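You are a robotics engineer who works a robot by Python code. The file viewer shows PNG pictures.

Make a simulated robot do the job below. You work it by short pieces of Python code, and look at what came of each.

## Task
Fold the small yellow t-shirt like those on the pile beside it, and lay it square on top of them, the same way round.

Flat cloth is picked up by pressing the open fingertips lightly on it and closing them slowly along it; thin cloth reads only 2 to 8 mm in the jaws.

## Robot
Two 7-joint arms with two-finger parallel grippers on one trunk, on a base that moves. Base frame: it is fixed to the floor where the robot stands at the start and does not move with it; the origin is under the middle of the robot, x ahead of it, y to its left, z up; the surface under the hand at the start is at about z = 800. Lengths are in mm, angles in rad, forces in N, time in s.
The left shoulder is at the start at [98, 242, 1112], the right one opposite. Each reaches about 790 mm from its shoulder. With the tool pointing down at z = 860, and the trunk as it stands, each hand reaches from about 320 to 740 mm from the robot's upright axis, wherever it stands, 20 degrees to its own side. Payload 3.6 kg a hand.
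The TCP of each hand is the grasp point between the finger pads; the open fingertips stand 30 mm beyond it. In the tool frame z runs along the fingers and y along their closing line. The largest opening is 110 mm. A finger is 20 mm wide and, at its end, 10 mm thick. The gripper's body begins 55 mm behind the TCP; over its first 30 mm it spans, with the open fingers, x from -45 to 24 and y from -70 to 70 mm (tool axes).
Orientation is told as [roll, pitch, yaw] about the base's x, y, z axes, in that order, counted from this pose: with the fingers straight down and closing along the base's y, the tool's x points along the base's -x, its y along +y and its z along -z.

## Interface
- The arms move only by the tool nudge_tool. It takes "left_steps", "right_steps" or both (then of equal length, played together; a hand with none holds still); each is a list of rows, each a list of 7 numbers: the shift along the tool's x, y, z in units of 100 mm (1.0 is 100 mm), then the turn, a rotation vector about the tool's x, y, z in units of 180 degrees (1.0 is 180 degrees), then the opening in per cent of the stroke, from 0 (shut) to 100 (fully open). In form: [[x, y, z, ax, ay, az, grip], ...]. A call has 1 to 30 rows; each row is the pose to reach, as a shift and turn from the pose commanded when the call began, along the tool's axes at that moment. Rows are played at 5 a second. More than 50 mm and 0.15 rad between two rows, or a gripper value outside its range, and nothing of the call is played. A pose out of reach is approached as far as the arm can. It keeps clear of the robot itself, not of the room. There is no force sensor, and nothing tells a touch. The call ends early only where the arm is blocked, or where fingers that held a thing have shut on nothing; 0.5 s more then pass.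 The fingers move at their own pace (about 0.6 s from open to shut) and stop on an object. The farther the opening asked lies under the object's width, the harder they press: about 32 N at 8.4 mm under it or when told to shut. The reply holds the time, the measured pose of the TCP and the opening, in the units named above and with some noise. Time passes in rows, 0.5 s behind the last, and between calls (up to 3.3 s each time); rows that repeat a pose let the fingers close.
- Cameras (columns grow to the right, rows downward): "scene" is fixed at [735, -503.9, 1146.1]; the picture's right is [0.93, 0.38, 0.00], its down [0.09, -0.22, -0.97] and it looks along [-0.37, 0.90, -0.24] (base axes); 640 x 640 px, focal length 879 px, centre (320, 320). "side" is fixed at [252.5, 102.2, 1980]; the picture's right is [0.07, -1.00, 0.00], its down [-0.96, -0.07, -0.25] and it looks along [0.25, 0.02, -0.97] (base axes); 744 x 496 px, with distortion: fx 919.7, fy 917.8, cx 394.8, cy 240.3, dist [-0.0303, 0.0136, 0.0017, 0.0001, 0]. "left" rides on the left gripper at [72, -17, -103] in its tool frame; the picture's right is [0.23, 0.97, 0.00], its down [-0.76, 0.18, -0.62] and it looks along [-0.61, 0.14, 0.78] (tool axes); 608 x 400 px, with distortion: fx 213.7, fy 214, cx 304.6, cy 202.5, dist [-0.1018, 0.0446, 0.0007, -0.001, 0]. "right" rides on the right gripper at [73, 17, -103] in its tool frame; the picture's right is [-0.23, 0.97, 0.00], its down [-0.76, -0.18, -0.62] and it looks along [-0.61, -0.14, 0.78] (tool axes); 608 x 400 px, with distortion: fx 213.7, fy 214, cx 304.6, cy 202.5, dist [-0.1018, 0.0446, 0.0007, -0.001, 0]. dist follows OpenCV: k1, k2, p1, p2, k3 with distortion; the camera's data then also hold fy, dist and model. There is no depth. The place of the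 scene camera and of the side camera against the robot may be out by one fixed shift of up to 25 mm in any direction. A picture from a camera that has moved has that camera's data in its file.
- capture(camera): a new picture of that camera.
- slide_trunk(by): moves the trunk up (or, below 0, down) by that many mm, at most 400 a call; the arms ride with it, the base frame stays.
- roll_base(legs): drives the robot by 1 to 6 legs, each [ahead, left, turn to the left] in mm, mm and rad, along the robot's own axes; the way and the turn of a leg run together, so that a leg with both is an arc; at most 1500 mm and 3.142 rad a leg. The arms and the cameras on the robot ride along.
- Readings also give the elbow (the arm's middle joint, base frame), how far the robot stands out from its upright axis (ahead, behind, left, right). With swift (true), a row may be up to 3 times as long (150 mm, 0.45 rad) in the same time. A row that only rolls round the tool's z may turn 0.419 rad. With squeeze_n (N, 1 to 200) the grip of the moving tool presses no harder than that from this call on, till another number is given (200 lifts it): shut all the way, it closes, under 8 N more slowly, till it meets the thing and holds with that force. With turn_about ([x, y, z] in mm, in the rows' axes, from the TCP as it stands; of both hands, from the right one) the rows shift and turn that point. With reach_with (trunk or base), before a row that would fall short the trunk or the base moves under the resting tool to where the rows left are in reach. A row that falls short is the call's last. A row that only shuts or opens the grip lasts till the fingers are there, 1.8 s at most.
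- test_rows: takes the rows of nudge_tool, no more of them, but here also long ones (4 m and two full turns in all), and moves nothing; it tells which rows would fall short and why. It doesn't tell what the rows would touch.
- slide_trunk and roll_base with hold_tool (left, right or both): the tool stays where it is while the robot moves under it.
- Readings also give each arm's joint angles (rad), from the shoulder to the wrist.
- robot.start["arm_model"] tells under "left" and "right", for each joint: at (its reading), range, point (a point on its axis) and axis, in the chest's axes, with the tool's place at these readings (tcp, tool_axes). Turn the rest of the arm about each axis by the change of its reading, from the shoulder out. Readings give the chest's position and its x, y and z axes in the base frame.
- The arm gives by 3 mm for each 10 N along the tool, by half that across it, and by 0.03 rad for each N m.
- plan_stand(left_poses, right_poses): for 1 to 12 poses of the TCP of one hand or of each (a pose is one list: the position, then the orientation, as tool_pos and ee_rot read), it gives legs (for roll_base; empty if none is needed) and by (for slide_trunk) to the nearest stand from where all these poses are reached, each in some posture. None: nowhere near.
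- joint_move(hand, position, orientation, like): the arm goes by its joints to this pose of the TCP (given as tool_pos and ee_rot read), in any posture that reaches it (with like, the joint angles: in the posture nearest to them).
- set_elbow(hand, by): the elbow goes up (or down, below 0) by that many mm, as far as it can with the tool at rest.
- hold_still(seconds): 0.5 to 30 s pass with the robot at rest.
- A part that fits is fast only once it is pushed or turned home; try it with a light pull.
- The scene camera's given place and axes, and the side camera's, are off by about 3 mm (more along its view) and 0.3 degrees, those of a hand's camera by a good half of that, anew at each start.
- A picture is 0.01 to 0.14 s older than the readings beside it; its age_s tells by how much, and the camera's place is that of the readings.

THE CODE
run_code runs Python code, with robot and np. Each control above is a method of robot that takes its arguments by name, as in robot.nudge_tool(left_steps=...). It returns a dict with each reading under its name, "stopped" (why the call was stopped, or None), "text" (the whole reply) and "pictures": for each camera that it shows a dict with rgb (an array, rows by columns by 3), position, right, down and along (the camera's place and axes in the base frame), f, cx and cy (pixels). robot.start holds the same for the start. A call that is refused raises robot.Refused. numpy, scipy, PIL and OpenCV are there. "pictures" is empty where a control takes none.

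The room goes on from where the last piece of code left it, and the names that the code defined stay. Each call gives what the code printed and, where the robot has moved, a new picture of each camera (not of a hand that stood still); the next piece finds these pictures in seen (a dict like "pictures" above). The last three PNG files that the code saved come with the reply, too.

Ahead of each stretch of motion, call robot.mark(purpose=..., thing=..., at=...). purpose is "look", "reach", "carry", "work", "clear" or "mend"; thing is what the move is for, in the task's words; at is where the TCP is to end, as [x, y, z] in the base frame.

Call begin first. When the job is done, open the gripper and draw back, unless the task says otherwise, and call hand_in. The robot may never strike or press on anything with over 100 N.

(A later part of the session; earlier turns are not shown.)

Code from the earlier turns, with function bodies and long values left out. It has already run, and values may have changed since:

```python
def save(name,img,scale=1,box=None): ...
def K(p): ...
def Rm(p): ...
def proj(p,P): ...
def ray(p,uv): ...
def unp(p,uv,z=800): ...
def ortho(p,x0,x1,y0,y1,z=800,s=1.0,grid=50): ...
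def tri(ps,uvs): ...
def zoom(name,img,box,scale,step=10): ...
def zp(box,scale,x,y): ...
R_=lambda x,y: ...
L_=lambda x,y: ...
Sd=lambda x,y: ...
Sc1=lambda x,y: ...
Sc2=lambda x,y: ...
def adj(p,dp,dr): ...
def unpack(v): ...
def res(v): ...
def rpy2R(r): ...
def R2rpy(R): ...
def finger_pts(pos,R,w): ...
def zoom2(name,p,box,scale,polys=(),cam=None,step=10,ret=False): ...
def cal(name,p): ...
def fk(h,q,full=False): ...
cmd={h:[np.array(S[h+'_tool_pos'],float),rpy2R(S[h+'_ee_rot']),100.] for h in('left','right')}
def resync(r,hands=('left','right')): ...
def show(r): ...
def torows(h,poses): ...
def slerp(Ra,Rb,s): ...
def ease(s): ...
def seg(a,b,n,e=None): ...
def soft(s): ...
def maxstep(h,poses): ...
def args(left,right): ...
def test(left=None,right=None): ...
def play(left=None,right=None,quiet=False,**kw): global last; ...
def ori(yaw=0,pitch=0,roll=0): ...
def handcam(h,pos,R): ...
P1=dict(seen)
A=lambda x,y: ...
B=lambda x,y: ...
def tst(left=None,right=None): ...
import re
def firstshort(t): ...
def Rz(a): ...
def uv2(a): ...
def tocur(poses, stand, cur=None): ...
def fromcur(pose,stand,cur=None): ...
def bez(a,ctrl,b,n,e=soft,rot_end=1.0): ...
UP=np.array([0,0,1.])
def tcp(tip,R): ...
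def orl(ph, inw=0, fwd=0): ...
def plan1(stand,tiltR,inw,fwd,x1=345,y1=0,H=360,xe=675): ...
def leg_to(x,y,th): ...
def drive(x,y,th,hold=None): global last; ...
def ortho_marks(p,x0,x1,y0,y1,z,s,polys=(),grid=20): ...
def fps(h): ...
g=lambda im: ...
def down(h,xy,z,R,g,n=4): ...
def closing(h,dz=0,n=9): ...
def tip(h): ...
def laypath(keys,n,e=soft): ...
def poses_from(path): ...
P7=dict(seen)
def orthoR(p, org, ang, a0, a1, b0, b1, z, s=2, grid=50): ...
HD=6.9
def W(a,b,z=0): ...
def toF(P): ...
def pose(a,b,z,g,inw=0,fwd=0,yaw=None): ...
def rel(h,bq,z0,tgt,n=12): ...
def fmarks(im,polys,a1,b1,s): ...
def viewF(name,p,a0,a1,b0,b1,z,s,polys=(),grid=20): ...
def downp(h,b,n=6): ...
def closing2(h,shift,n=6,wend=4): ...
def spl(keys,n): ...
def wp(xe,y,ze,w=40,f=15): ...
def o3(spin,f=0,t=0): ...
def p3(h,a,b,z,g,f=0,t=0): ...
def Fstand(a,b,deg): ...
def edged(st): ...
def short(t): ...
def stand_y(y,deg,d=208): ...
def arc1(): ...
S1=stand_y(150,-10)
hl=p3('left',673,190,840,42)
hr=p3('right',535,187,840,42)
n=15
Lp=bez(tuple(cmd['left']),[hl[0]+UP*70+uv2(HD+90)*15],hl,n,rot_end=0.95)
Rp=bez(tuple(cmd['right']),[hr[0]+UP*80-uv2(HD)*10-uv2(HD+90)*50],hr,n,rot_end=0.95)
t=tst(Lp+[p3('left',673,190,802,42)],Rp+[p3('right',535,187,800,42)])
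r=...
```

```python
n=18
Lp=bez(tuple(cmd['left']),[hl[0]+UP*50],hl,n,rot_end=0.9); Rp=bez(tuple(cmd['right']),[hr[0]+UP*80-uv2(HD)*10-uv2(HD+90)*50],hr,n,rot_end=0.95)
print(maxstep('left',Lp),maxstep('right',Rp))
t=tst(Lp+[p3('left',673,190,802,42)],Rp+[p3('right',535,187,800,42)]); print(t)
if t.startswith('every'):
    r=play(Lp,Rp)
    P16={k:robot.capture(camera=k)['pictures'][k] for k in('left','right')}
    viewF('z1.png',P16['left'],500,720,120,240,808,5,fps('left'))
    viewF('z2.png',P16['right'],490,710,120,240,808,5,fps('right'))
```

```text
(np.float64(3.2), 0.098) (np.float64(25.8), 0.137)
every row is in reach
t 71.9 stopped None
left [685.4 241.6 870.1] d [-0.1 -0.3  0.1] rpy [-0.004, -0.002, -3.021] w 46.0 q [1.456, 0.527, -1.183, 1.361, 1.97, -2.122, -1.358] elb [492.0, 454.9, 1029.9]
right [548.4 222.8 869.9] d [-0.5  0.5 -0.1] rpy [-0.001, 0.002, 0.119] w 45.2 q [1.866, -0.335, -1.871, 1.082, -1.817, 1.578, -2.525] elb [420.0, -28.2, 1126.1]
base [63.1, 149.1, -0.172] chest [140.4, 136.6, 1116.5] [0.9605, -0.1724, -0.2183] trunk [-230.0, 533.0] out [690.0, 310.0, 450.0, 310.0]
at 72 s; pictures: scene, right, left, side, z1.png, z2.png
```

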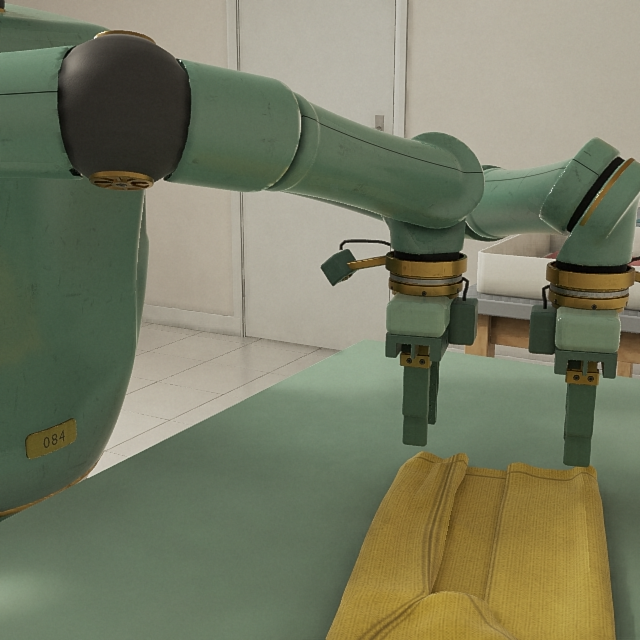

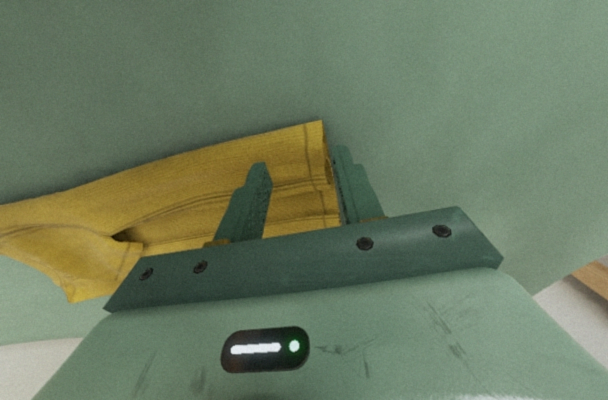

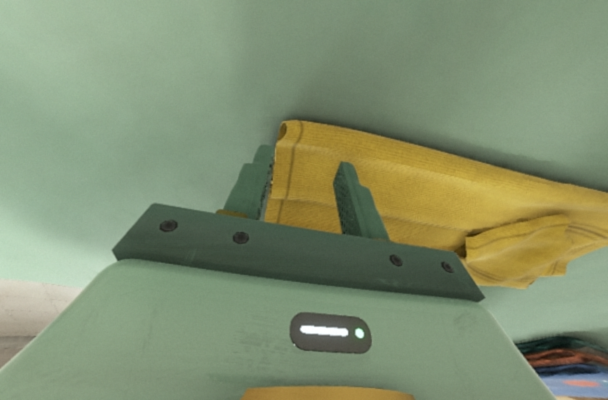

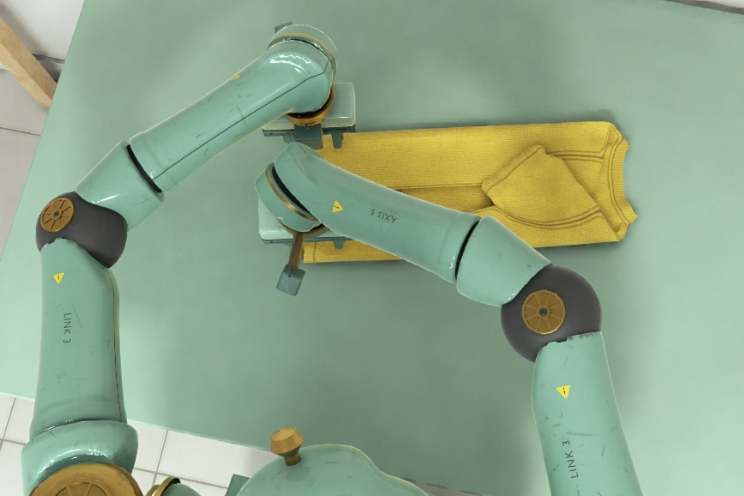

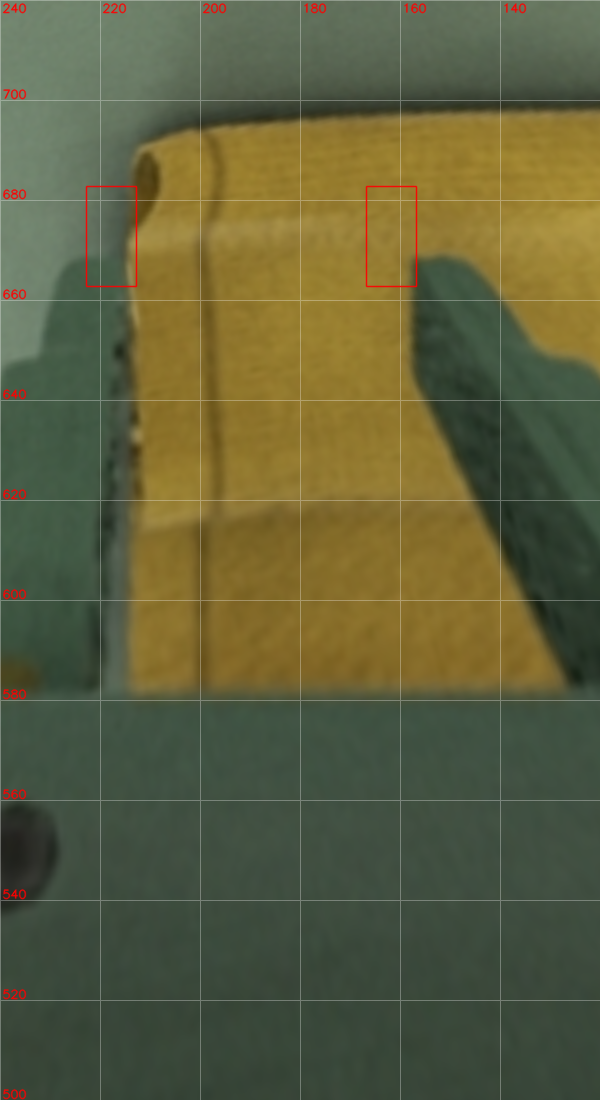

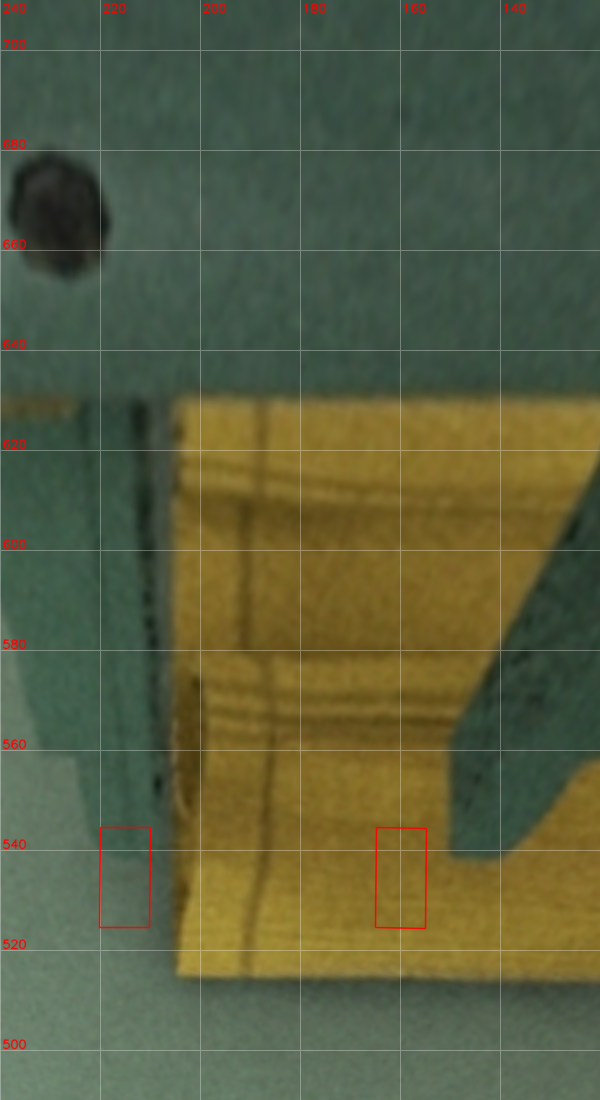

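```python
a=p3('left',677,190,802.5,42); b=p3('right',534,184.5,799.5,42)
robot.mark(purpose='reach',thing='hem of the small yellow t-shirt',at=a[0].tolist())
r=play(downp('left',a,5),downp('right',b,5))
```

```text
t 73.1 stopped None
left [689.1 241.7 835.1] d [-0.4 -0.7  2.6] rpy [-0.004, 0.0, -3.021] w 46.0 q [1.386, 0.501, -1.168, 1.304, 1.862, -2.046, -1.443] elb [487.0, 447.9, 1010.9]
right [547.6 219.4 831.9] d [-0.6 -0.3  2.4] rpy [-0.003, -0.002, 0.116] w 45.2 q [1.787, -0.34, -1.916, 1.058, -1.841, 1.515, -2.505] elb [418.9, -27.1, 1102.0]
base [63.1, 149.1, -0.172] chest [139.2, 136.7, 1116.7] [0.9608, -0.1724, -0.2171] trunk [-230.0, 533.0] out [690.0, 310.0, 440.0, 310.0]
at 73 s; pictures: scene, right, left, side
```

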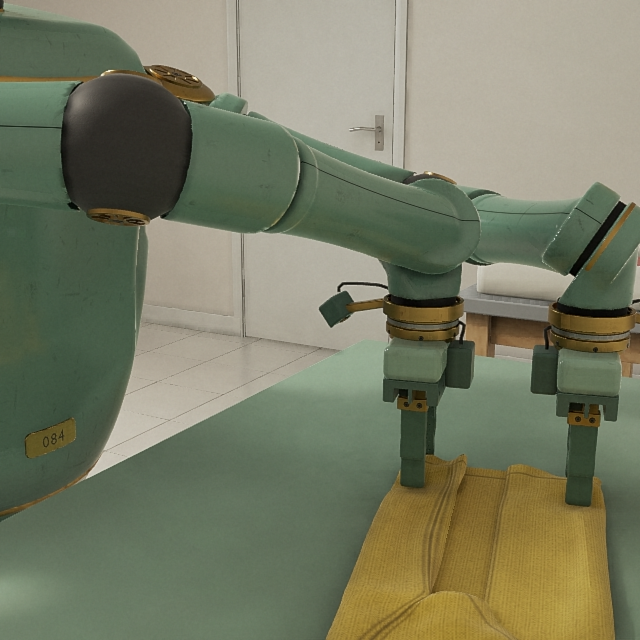

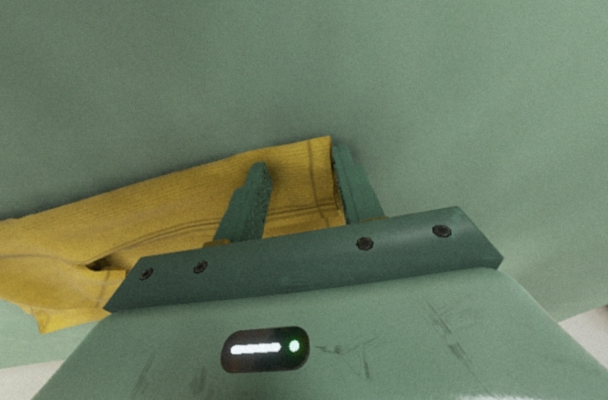

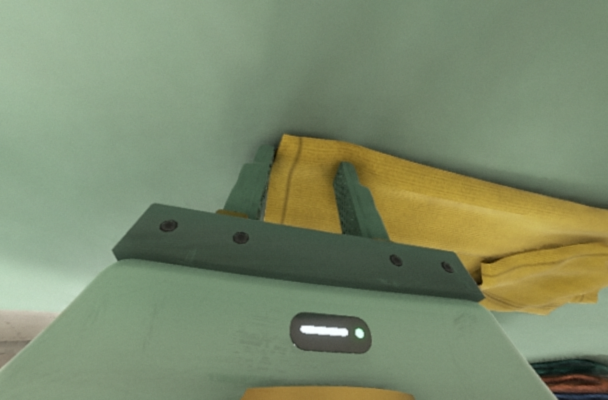

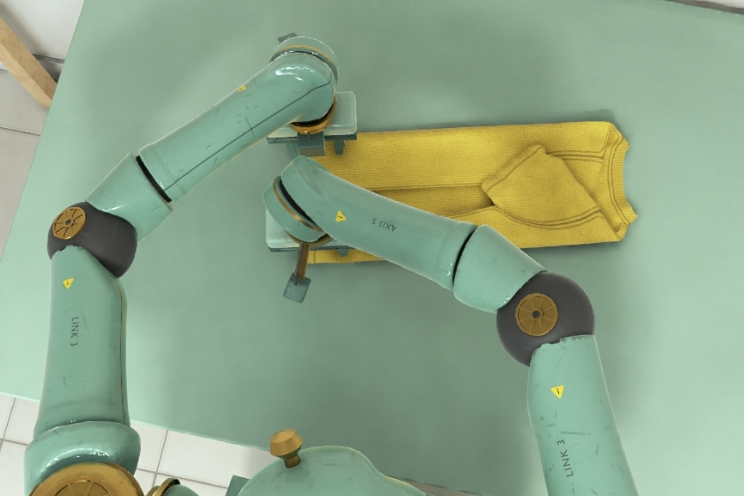

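```python
sh=-uv2(HD+90)*17
robot.mark(purpose='work',thing='hem of the small yellow t-shirt',at=(cmd['left'][0]+sh).tolist())
r=play(closing2('left',sh,10,6),closing2('right',sh,10,6))
P17={k:robot.capture(camera=k)['pictures'][k] for k in('left','right')}
zoom('z1.png',P17['left']['rgb'],(240,110,400,215),7)
zoom('z2.png',P17['right']['rgb'],(210,110,370,215),7)
```

```text
t 80.5 stopped None
left [690.7 225.6 834.8] d [-0.8  0.1  2.3] rpy [0.005, 0.001, -3.02] w 7.7 q [1.393, 0.459, -1.171, 1.274, 1.85, -2.037, -1.436] elb [491.0, 435.0, 1010.0]
right [549.3 203.6 831.8] d [-0.9  0.8  2.3] rpy [0.0, -0.005, 0.121] w 7.2 q [1.799, -0.284, -1.916, 1.127, -1.848, 1.496, -2.487] elb [423.2, -43.9, 1105.0]
base [63.1, 149.1, -0.172] chest [139.6, 136.8, 1116.4] [0.9607, -0.1724, -0.2176] trunk [-230.0, 533.0] out [700.0, 310.0, 430.0, 310.0]
at 81 s; pictures: scene, right, left, side, z1.png, z2.png
```

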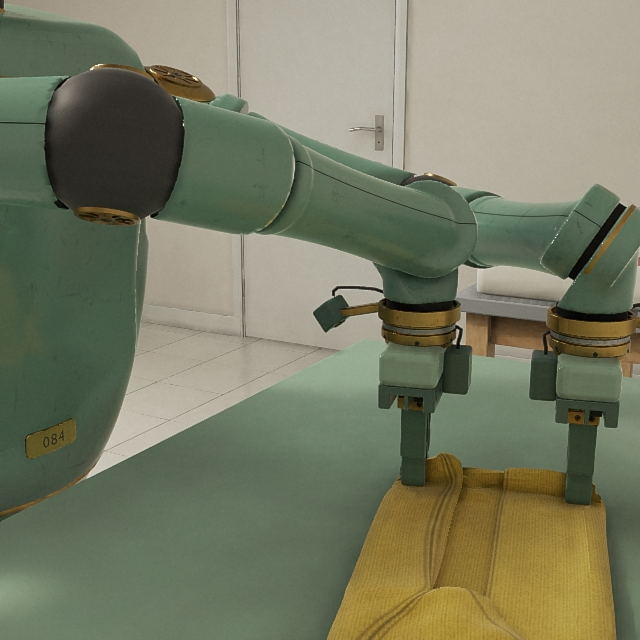

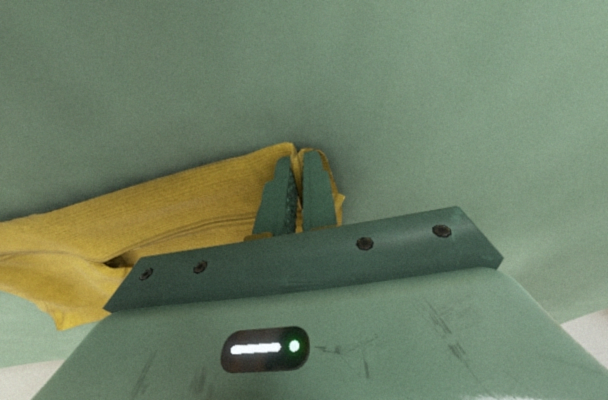

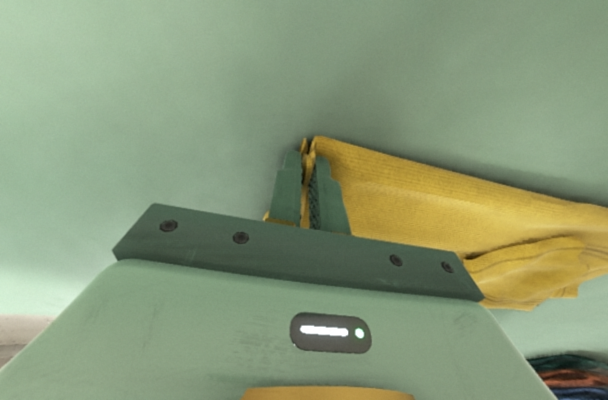

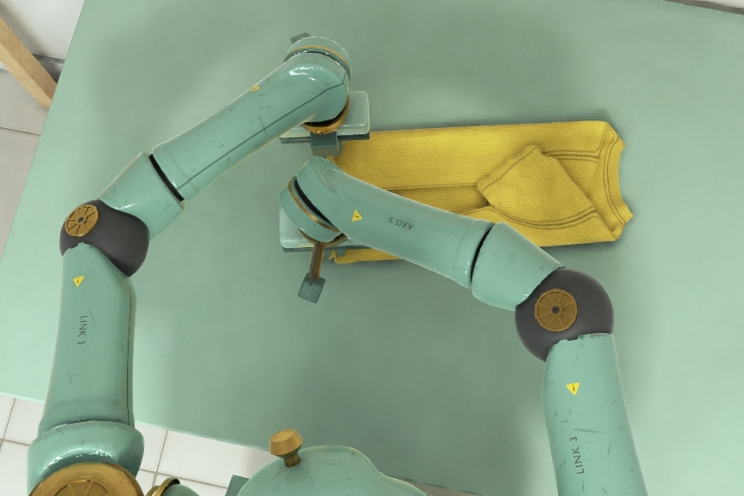

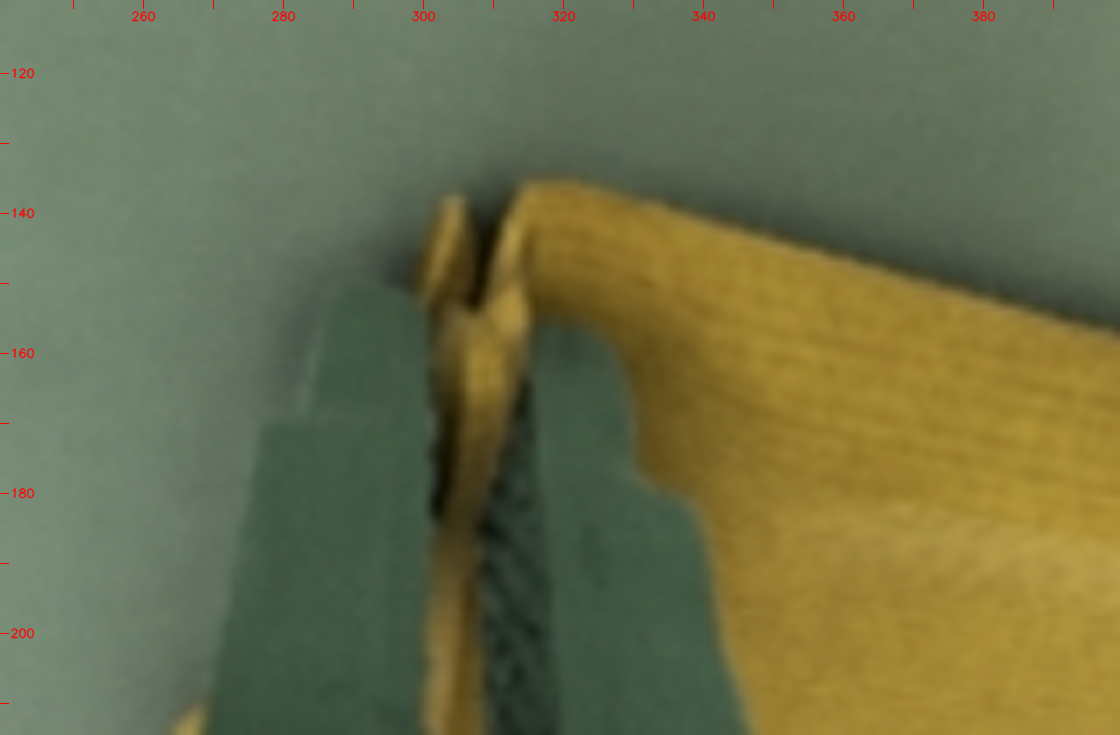

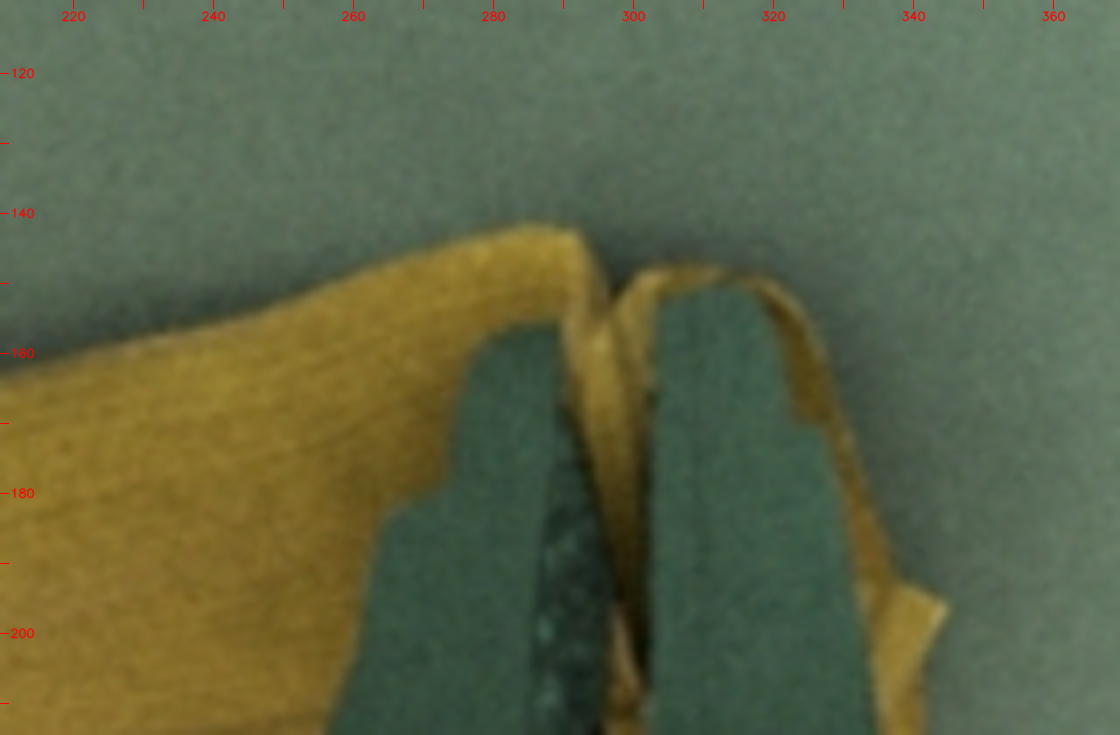

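```python
def arc3(s,yend=-143):
    th=np.pi*s; yc=(165+yend)/2; a=(165-yend)/2
    y=yc+a*np.cos(th); z=803+27*s+133*np.sin(th)
    k=min(1,s/0.6); t=15*ease(max(0,(s-0.6)/0.4))
    return p3('left',677,y+8,z+2.5,0,17*k,t),p3('right',534,y+2.5,z,0,20*k,t)
sH=0.58; n=13
ps=[arc3(sH*soft(i/n)) for i in range(1,n+1)]; Lp=[a for a,b in ps]; Rp=[b for a,b in ps]
print(maxstep('left',Lp),maxstep('right',Rp),toF(Lp[-1][0]))
t=tst(Lp,Rp); print(t)
if t.startswith('every'):
    robot.mark(purpose='work',thing='hem of the small yellow t-shirt',at=arc3(1)[0][0].tolist())
    r=play(Lp,Rp)
```

```text
(np.float64(26.4), 0.028) (np.float64(26.4), 0.032) [668.51301454 -19.29824262 978.75604701]
every row is in reach
t 83.6 stopped None
left [705.8  33.2 979. ] d [-0.4 -0.4  0.2] rpy [0.003, 0.286, -3.021] w 7.7 q [1.742, -0.079, -1.243, 0.873, 1.747, -2.072, -1.272] elb [496.1, 265.1, 1105.9]
right [563.4  10.2 976.2] d [-0.1 -0.5  0.4] rpy [-0.004, -0.339, 0.12] w 7.2 q [2.157, 0.412, -1.855, 1.883, -2.019, 1.431, -2.365] elb [374.3, -252.1, 1211.1]
base [63.1, 149.1, -0.172] chest [140.4, 136.6, 1116.1] [0.9605, -0.1723, -0.2187] trunk [-230.0, 533.0] out [710.0, 310.0, 300.0, 410.0]
at 84 s; pictures: scene, right, left, side
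```

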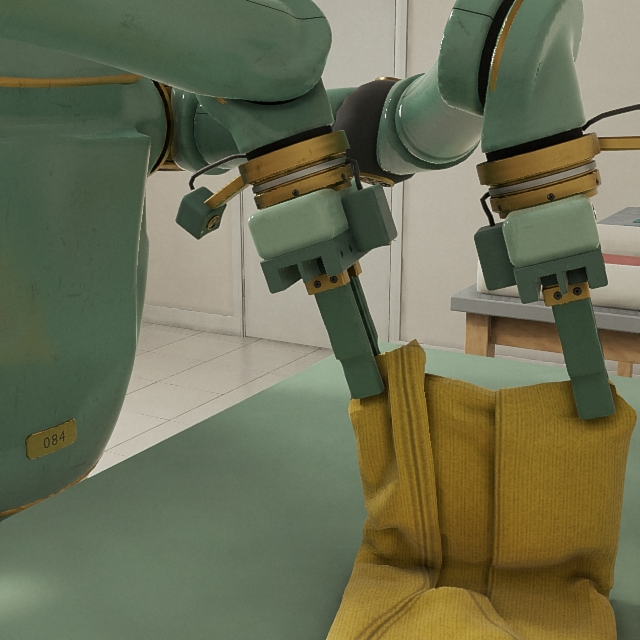

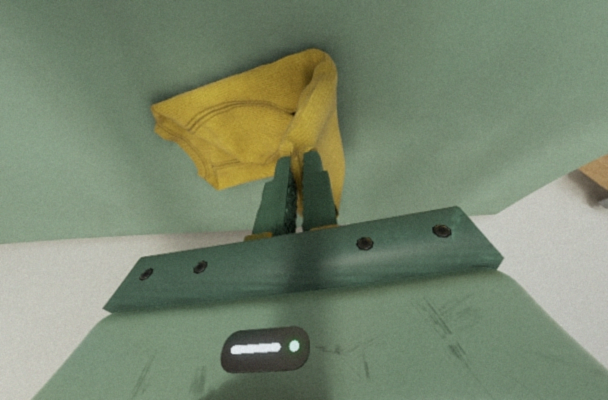

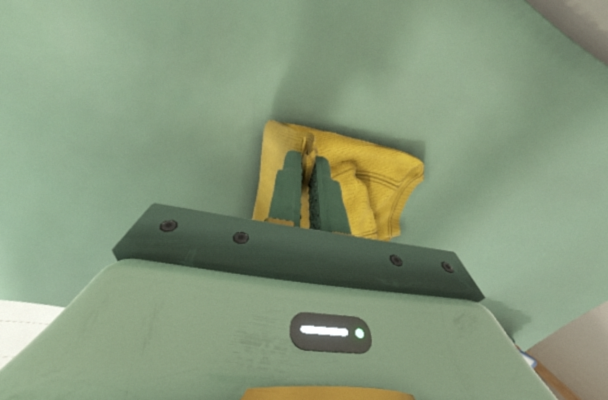

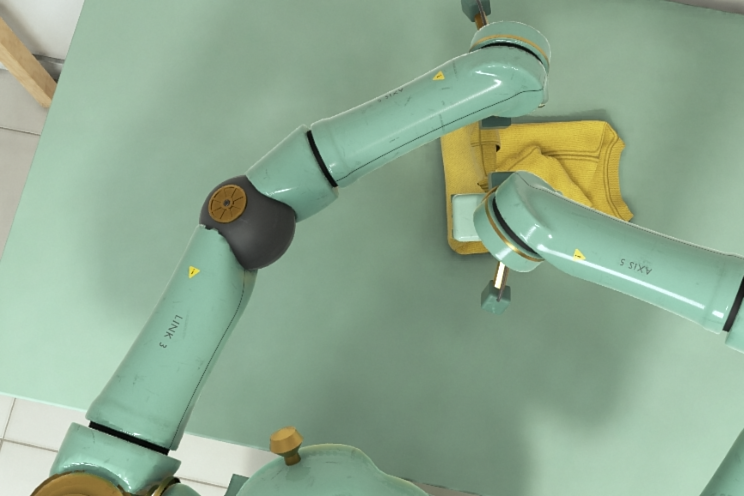

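```python
S2=stand_y(-55,-12)
r=drive(*S2,hold='both')
if not r['stopped']:
    n=11
    ps=[arc3(sH+(1-sH)*soft(i/n)) for i in range(1,n+1)]; Lp=[a for a,b in ps]; Rp=[b for a,b in ps]
    print(maxstep('left',Lp),maxstep('right',Rp))
    t=tst(Lp,Rp); print(t)
    if t.startswith('every'):
        r=play(Lp,Rp)
        P18={k:robot.capture(camera=k)['pictures'][k] for k in('side',)}
        viewF('z1.png',cal('side',P18['side']),480,730,-280,60,812,3.4,grid=50)
```

```text
leg [ 1.1350e+01 -2.0569e+02 -3.7000e-02]
t 88.6 stopped None
left [704.8  32.7 978.7] d [-1.4 -0.9 -0.1] rpy [0.0, 0.285, -3.023] w 7.7 q [1.641, 0.572, -1.162, 1.424, 1.885, -2.166, -1.318] elb [480.1, 245.8, 1082.1]
right [563.5  10.3 975.8] d [ 0.  -0.4  0. ] rpy [0.0, -0.335, 0.12] w 7.2 q [2.087, -0.293, -1.778, 1.197, -1.946, 1.506, -2.412] elb [375.2, -255.9, 1190.9]
base [32.2, -55.5, -0.213] chest [110.5, -71.0, 1115.8] [0.9533, -0.2078, -0.219] trunk [-229.0, 534.0] out [700.0, 310.0, 460.0, 310.0]
(np.float64(21.4), 0.046) (np.float64(21.4), 0.046)
every row is in reach
t 91.3 stopped None
left [718.  -90.1 860.1] d [-2.7 -1.4 -0.1] rpy [-0.274, 0.286, -3.103] w 7.6 q [1.566, 0.009, -1.337, 0.749, 1.522, -1.997, -1.484] elb [473.8, 71.1, 1048.9]
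right [ 577.2 -112.8  857.1] d [-0.7 -1.4 -0.1] rpy [0.276, -0.334, 0.03] w 7.0 q [1.78, 0.187, -1.817, 1.541, -2.07, 1.091, -2.285] elb [375.1, -408.0, 1102.0]
base [32.3, -55.4, -0.213] chest [110.5, -71.4, 1115.8] [0.9533, -0.2079, -0.2191] trunk [-229.0, 534.0] out [740.0, 310.0, 300.0, 340.0]
at 91 s; pictures: scene, right, left, side, z1.png
```

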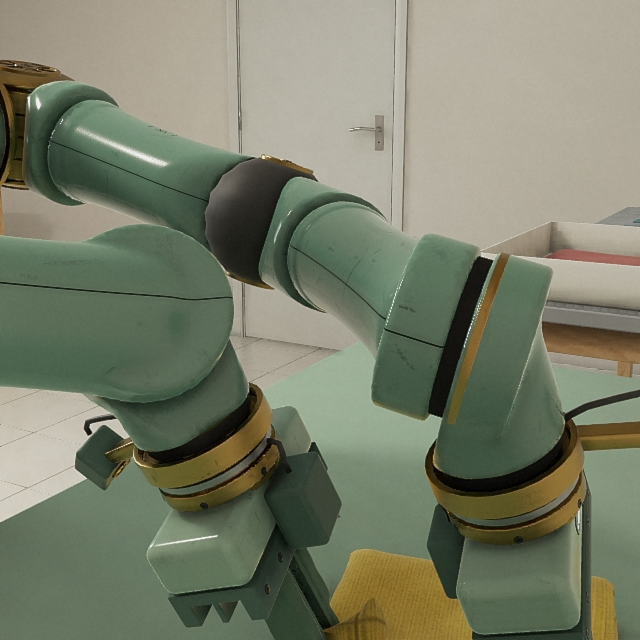

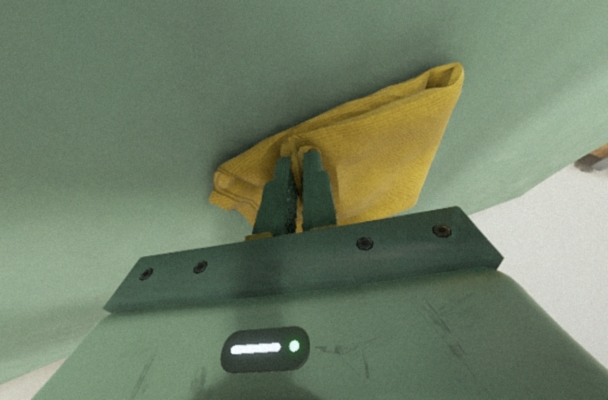

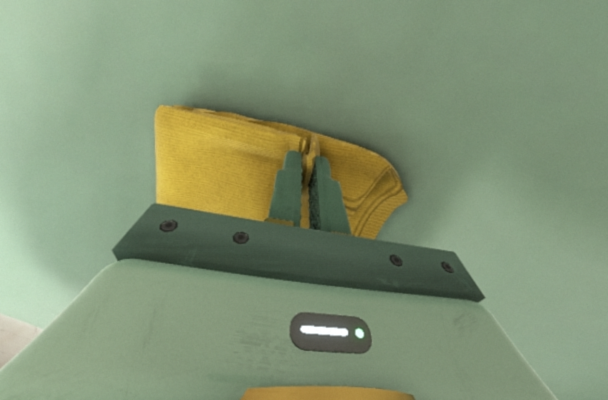

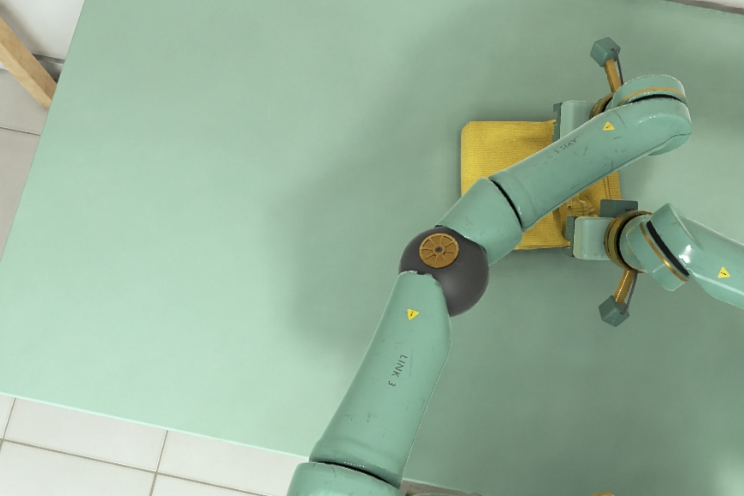

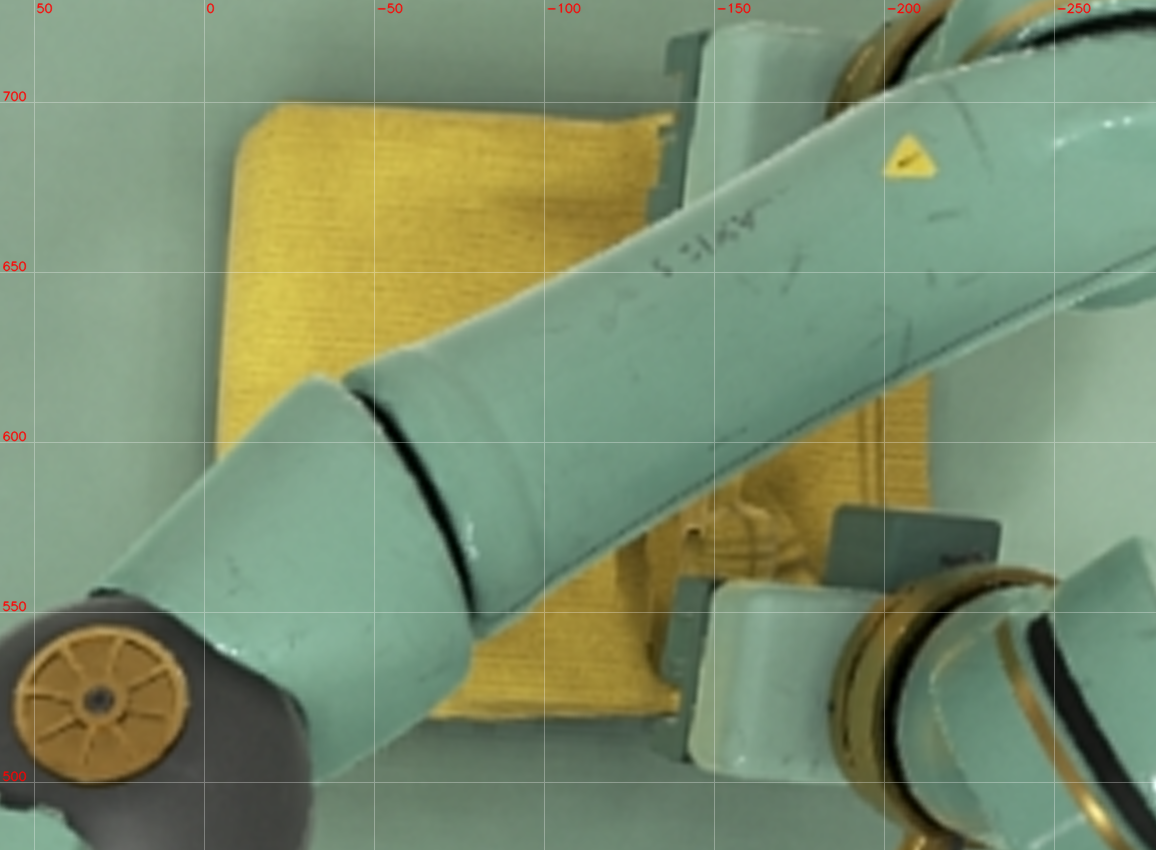

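```python
P18=dict(seen)
viewF('z1.png',P18['left'],560,730,-260,40,808,3.6,fps('left'))
viewF('z2.png',P18['right'],490,700,-260,40,808,3.6,fps('right'))
zoom('z3.png',P18['right']['rgb'],(195,50,475,240),4)
print(toF(unp(cal('scene',P18['scene']),[(352,552),(604,578),(480,562)],816)))
```

```text
[[ 5.15948628e+02 -2.79160048e-01  8.16000000e+02]
 [ 6.88601118e+02  9.79240779e+00  8.16000000e+02]
 [ 6.05657481e+02  9.42504850e+00  8.16000000e+02]]
at 91 s; pictures: z1.png, z2.png, z3.png
```

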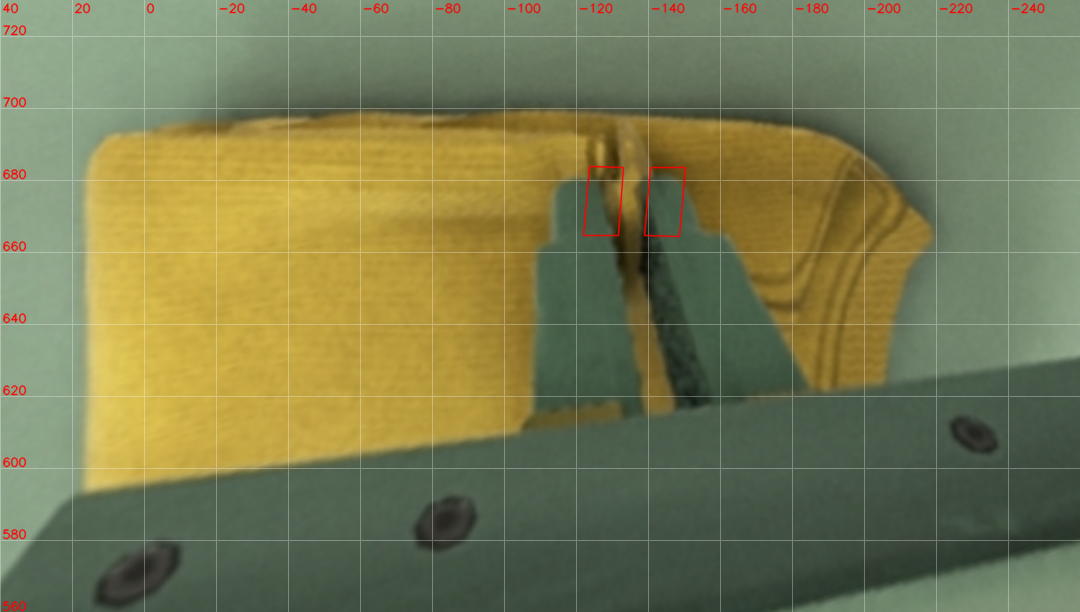

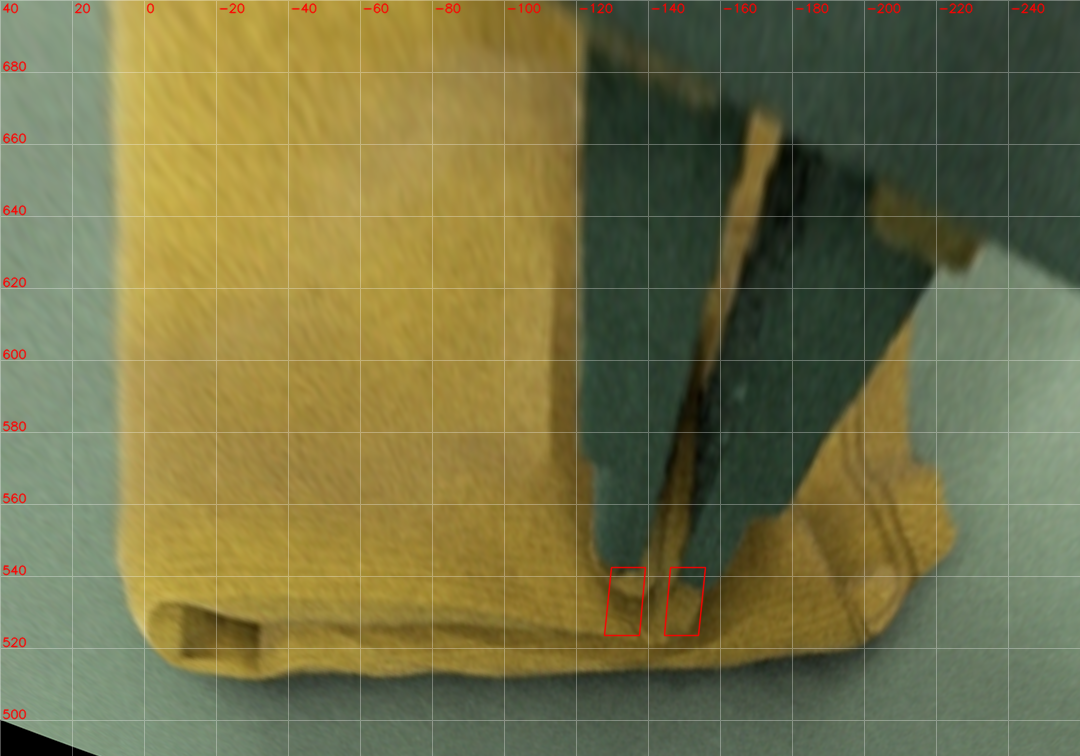

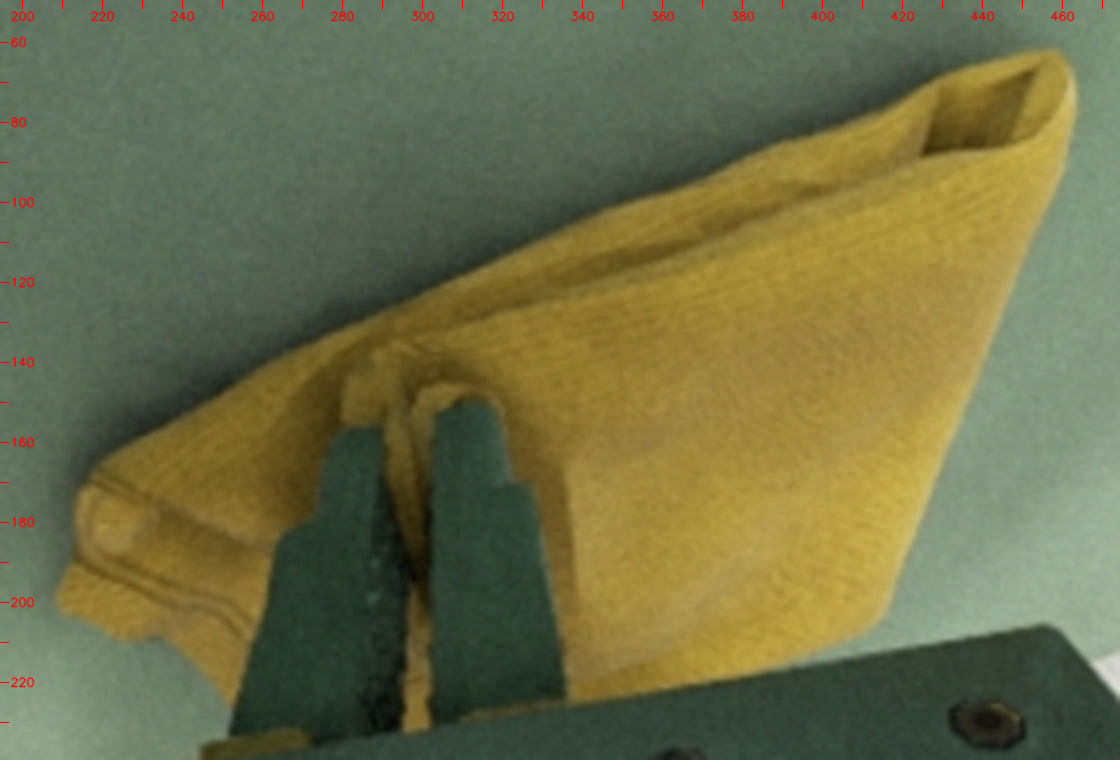

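```python
def wp3(h,ye,ze,w,t,f):
    yc=ye-w/2*np.cos(np.radians(t)); zc=ze-w/2*np.sin(np.radians(t))
    return p3('left',677,yc+8,zc+3,w/1.1,f,t) if h=='left' else p3('right',534,yc+1,zc,w/1.1,f+2,t)
keys=[(-135,834,17,11,17),(-127,837,29,5,16),(-119,834,36,-2,15),(-119,827,36,-9,14),(-128,824,36,-14,13),(-142,823.5,36,-15,12),(-157,823.5,36,-15,12),(-172,823,36,-15,12),(-186,822.5,36,-15,12),(-199,822.5,36,-15,12),(-209,828,36,-15,12),(-213,848,36,-14,12),(-210,872,36,-12,12)]
Lp=[wp3('left',*k) for k in keys]; Rp=[wp3('right',*k) for k in keys]
print(maxstep('left',Lp),maxstep('right',Rp))
t=tst(Lp,Rp); print(t)
if t.startswith('every'):
    robot.mark(purpose='clear',thing='hem of the small yellow t-shirt',at=Lp[-1][0].tolist())
    r=play(Lp,Rp)
    P19={k:robot.capture(camera=k)['pictures'][k] for k in('side','left','right')}
    viewF('z1.png',cal('side',P19['side']),480,730,-280,60,815,3.4,grid=50)
    zoom('z2.png',P19['right']['rgb'],(280,50,560,240),4)
    zoom('z3.png',P19['left']['rgb'],(40,50,320,240),4)
```

```text
(np.float64(23.7), 0.123) (np.float64(23.7), 0.123)
every row is in reach
t 94.4 stopped None
left [ 729.1 -160.7  907.3] d [-2.7 -1.7 -0.1] rpy [0.217, 0.199, -2.978] w 35.6 q [1.588, 0.007, -1.098, 0.726, 1.553, -1.714, -1.627] elb [476.9, 71.8, 1062.1]
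right [ 589.1 -184.   904.3] d [-0.5 -0.7  0.1] rpy [-0.218, -0.235, 0.171] w 36.0 q [2.054, 0.066, -2.016, 1.443, -1.993, 1.466, -2.553] elb [376.9, -371.0, 1181.1]
base [32.2, -55.4, -0.213] chest [110.6, -71.3, 1115.5] [0.9533, -0.2078, -0.2194] trunk [-229.0, 534.0] out [760.0, 310.0, 300.0, 310.0]
at 94 s; pictures: scene, right, left, side, z1.png, z2.png, z3.png
```

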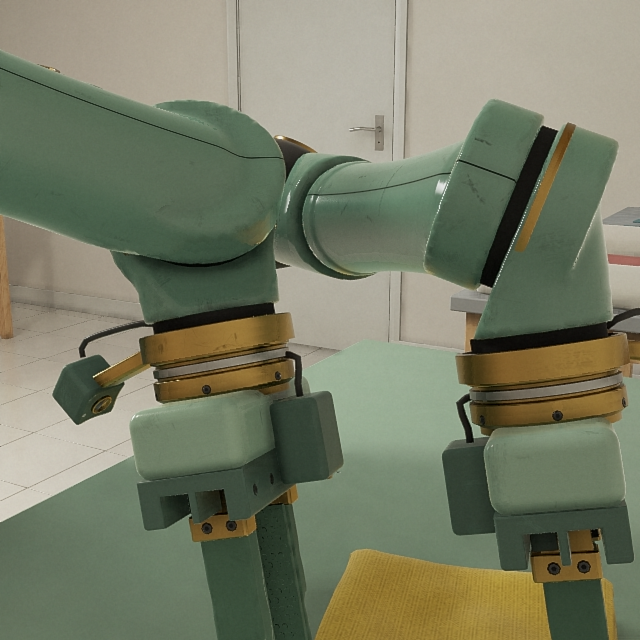

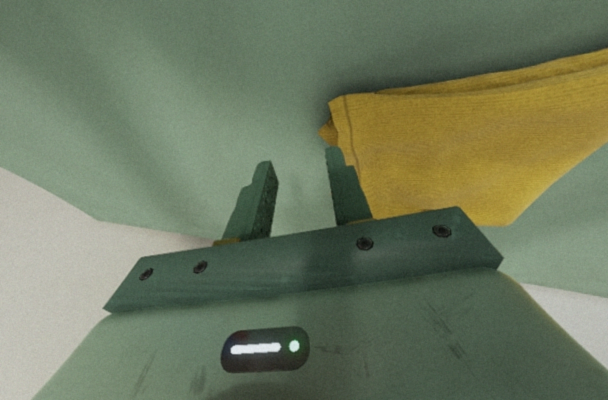

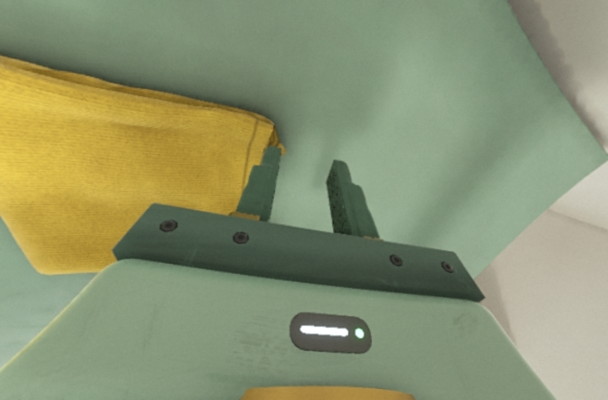

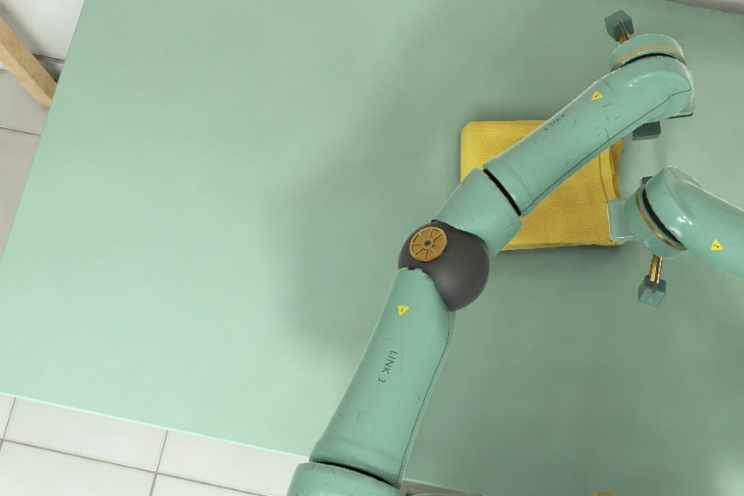

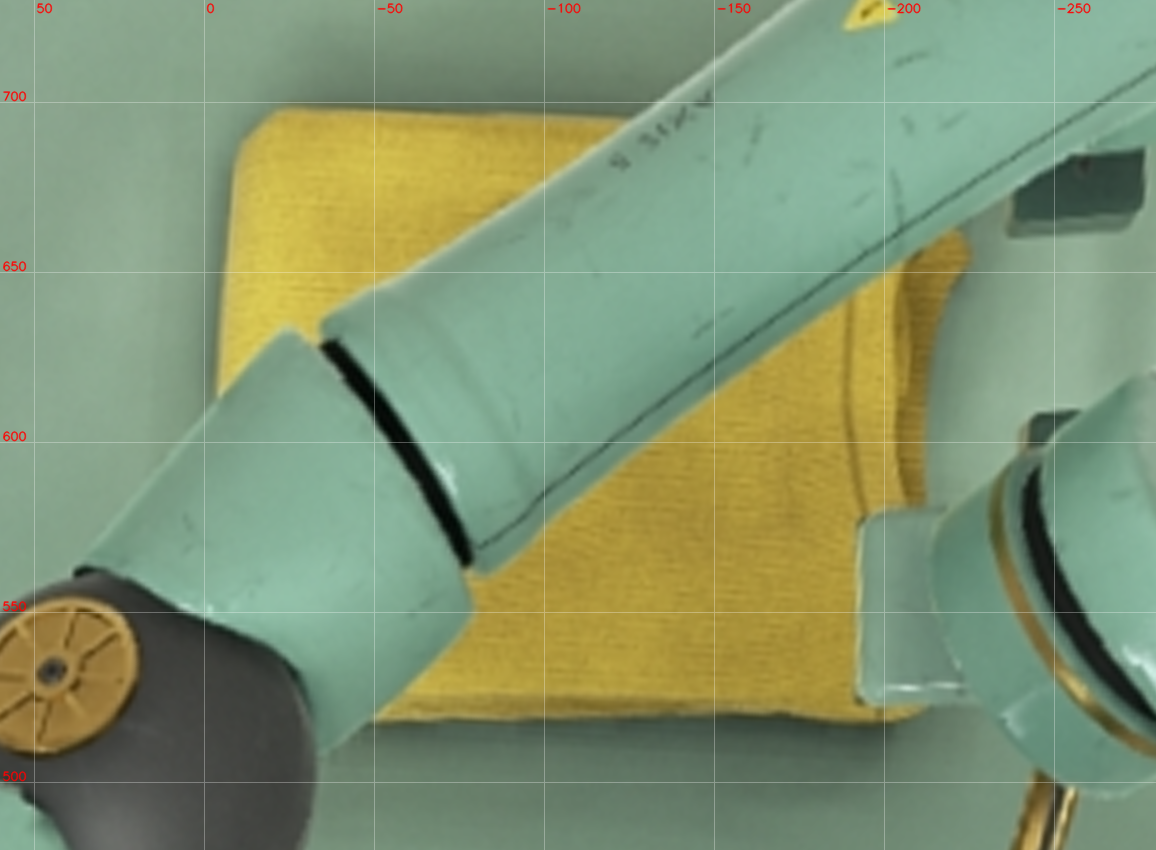

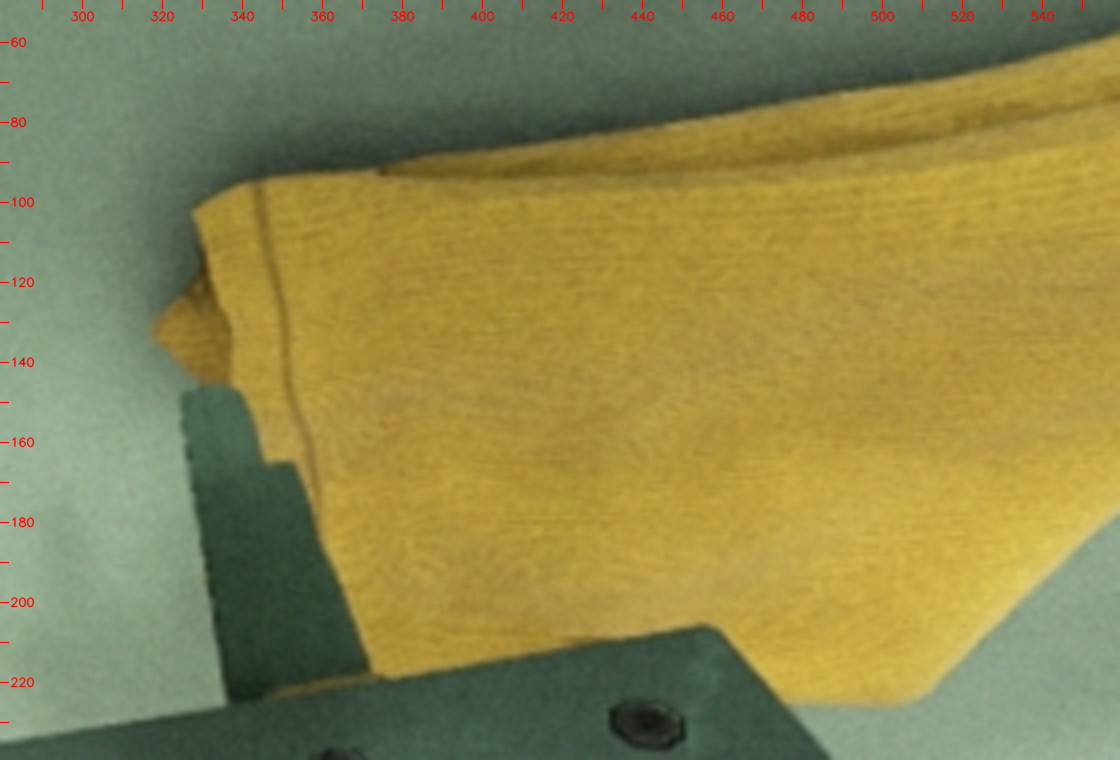

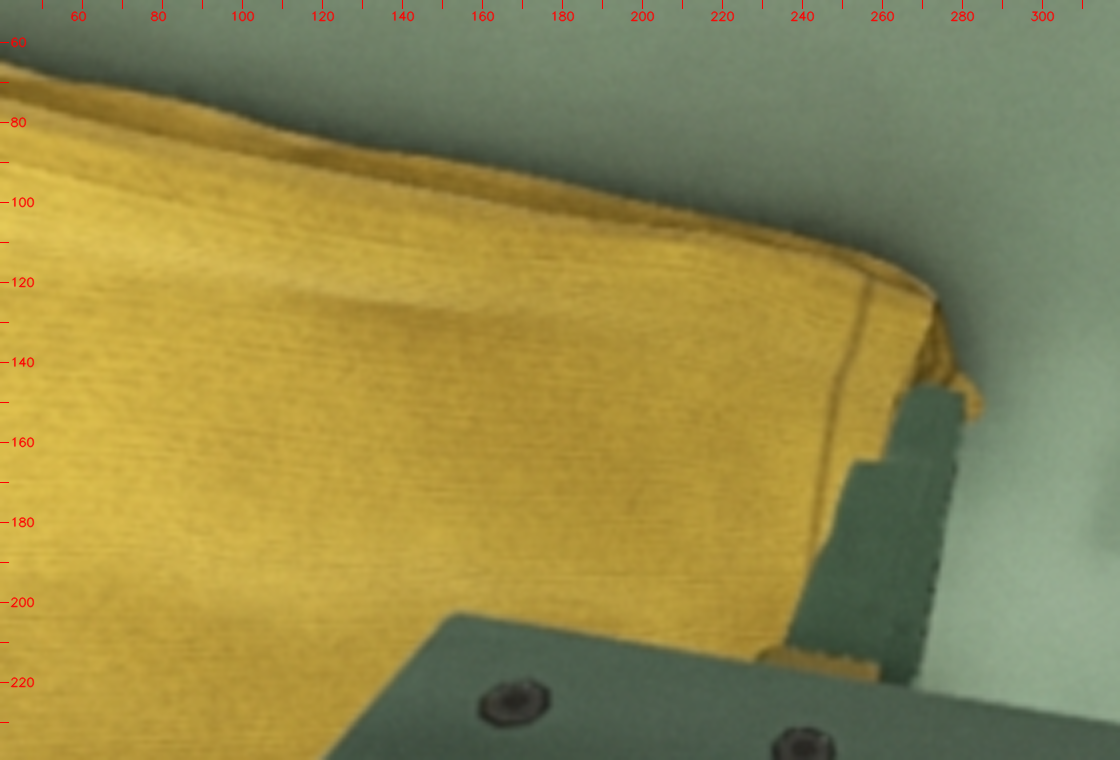

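```python
P19=dict(seen)
print(unp(P1['right'],[(60,190),(103,191),(113,249),(259,213)],0).round(0))
print(unp(P7['right'],[(36,266),(42,328),(94,317)],0).round(0))
save('z1.png',ortho(P1['right'],-1100,500,-1700,0,0,0.6,100))
save('z2.png',ortho(P7['right'],-1100,500,-1500,200,0,0.6,100))
```

```text
[[-1459.  -948.     0.]
 [-1170.  -998.     0.]
 [-1569. -1596.     0.]
 [ -106. -1359.     0.]]
[[-1131. -1005.     0.]
 [-1535. -1595.     0.]
 [-1249. -1651.     0.]]
at 94 s; pictures: z1.png, z2.png
```

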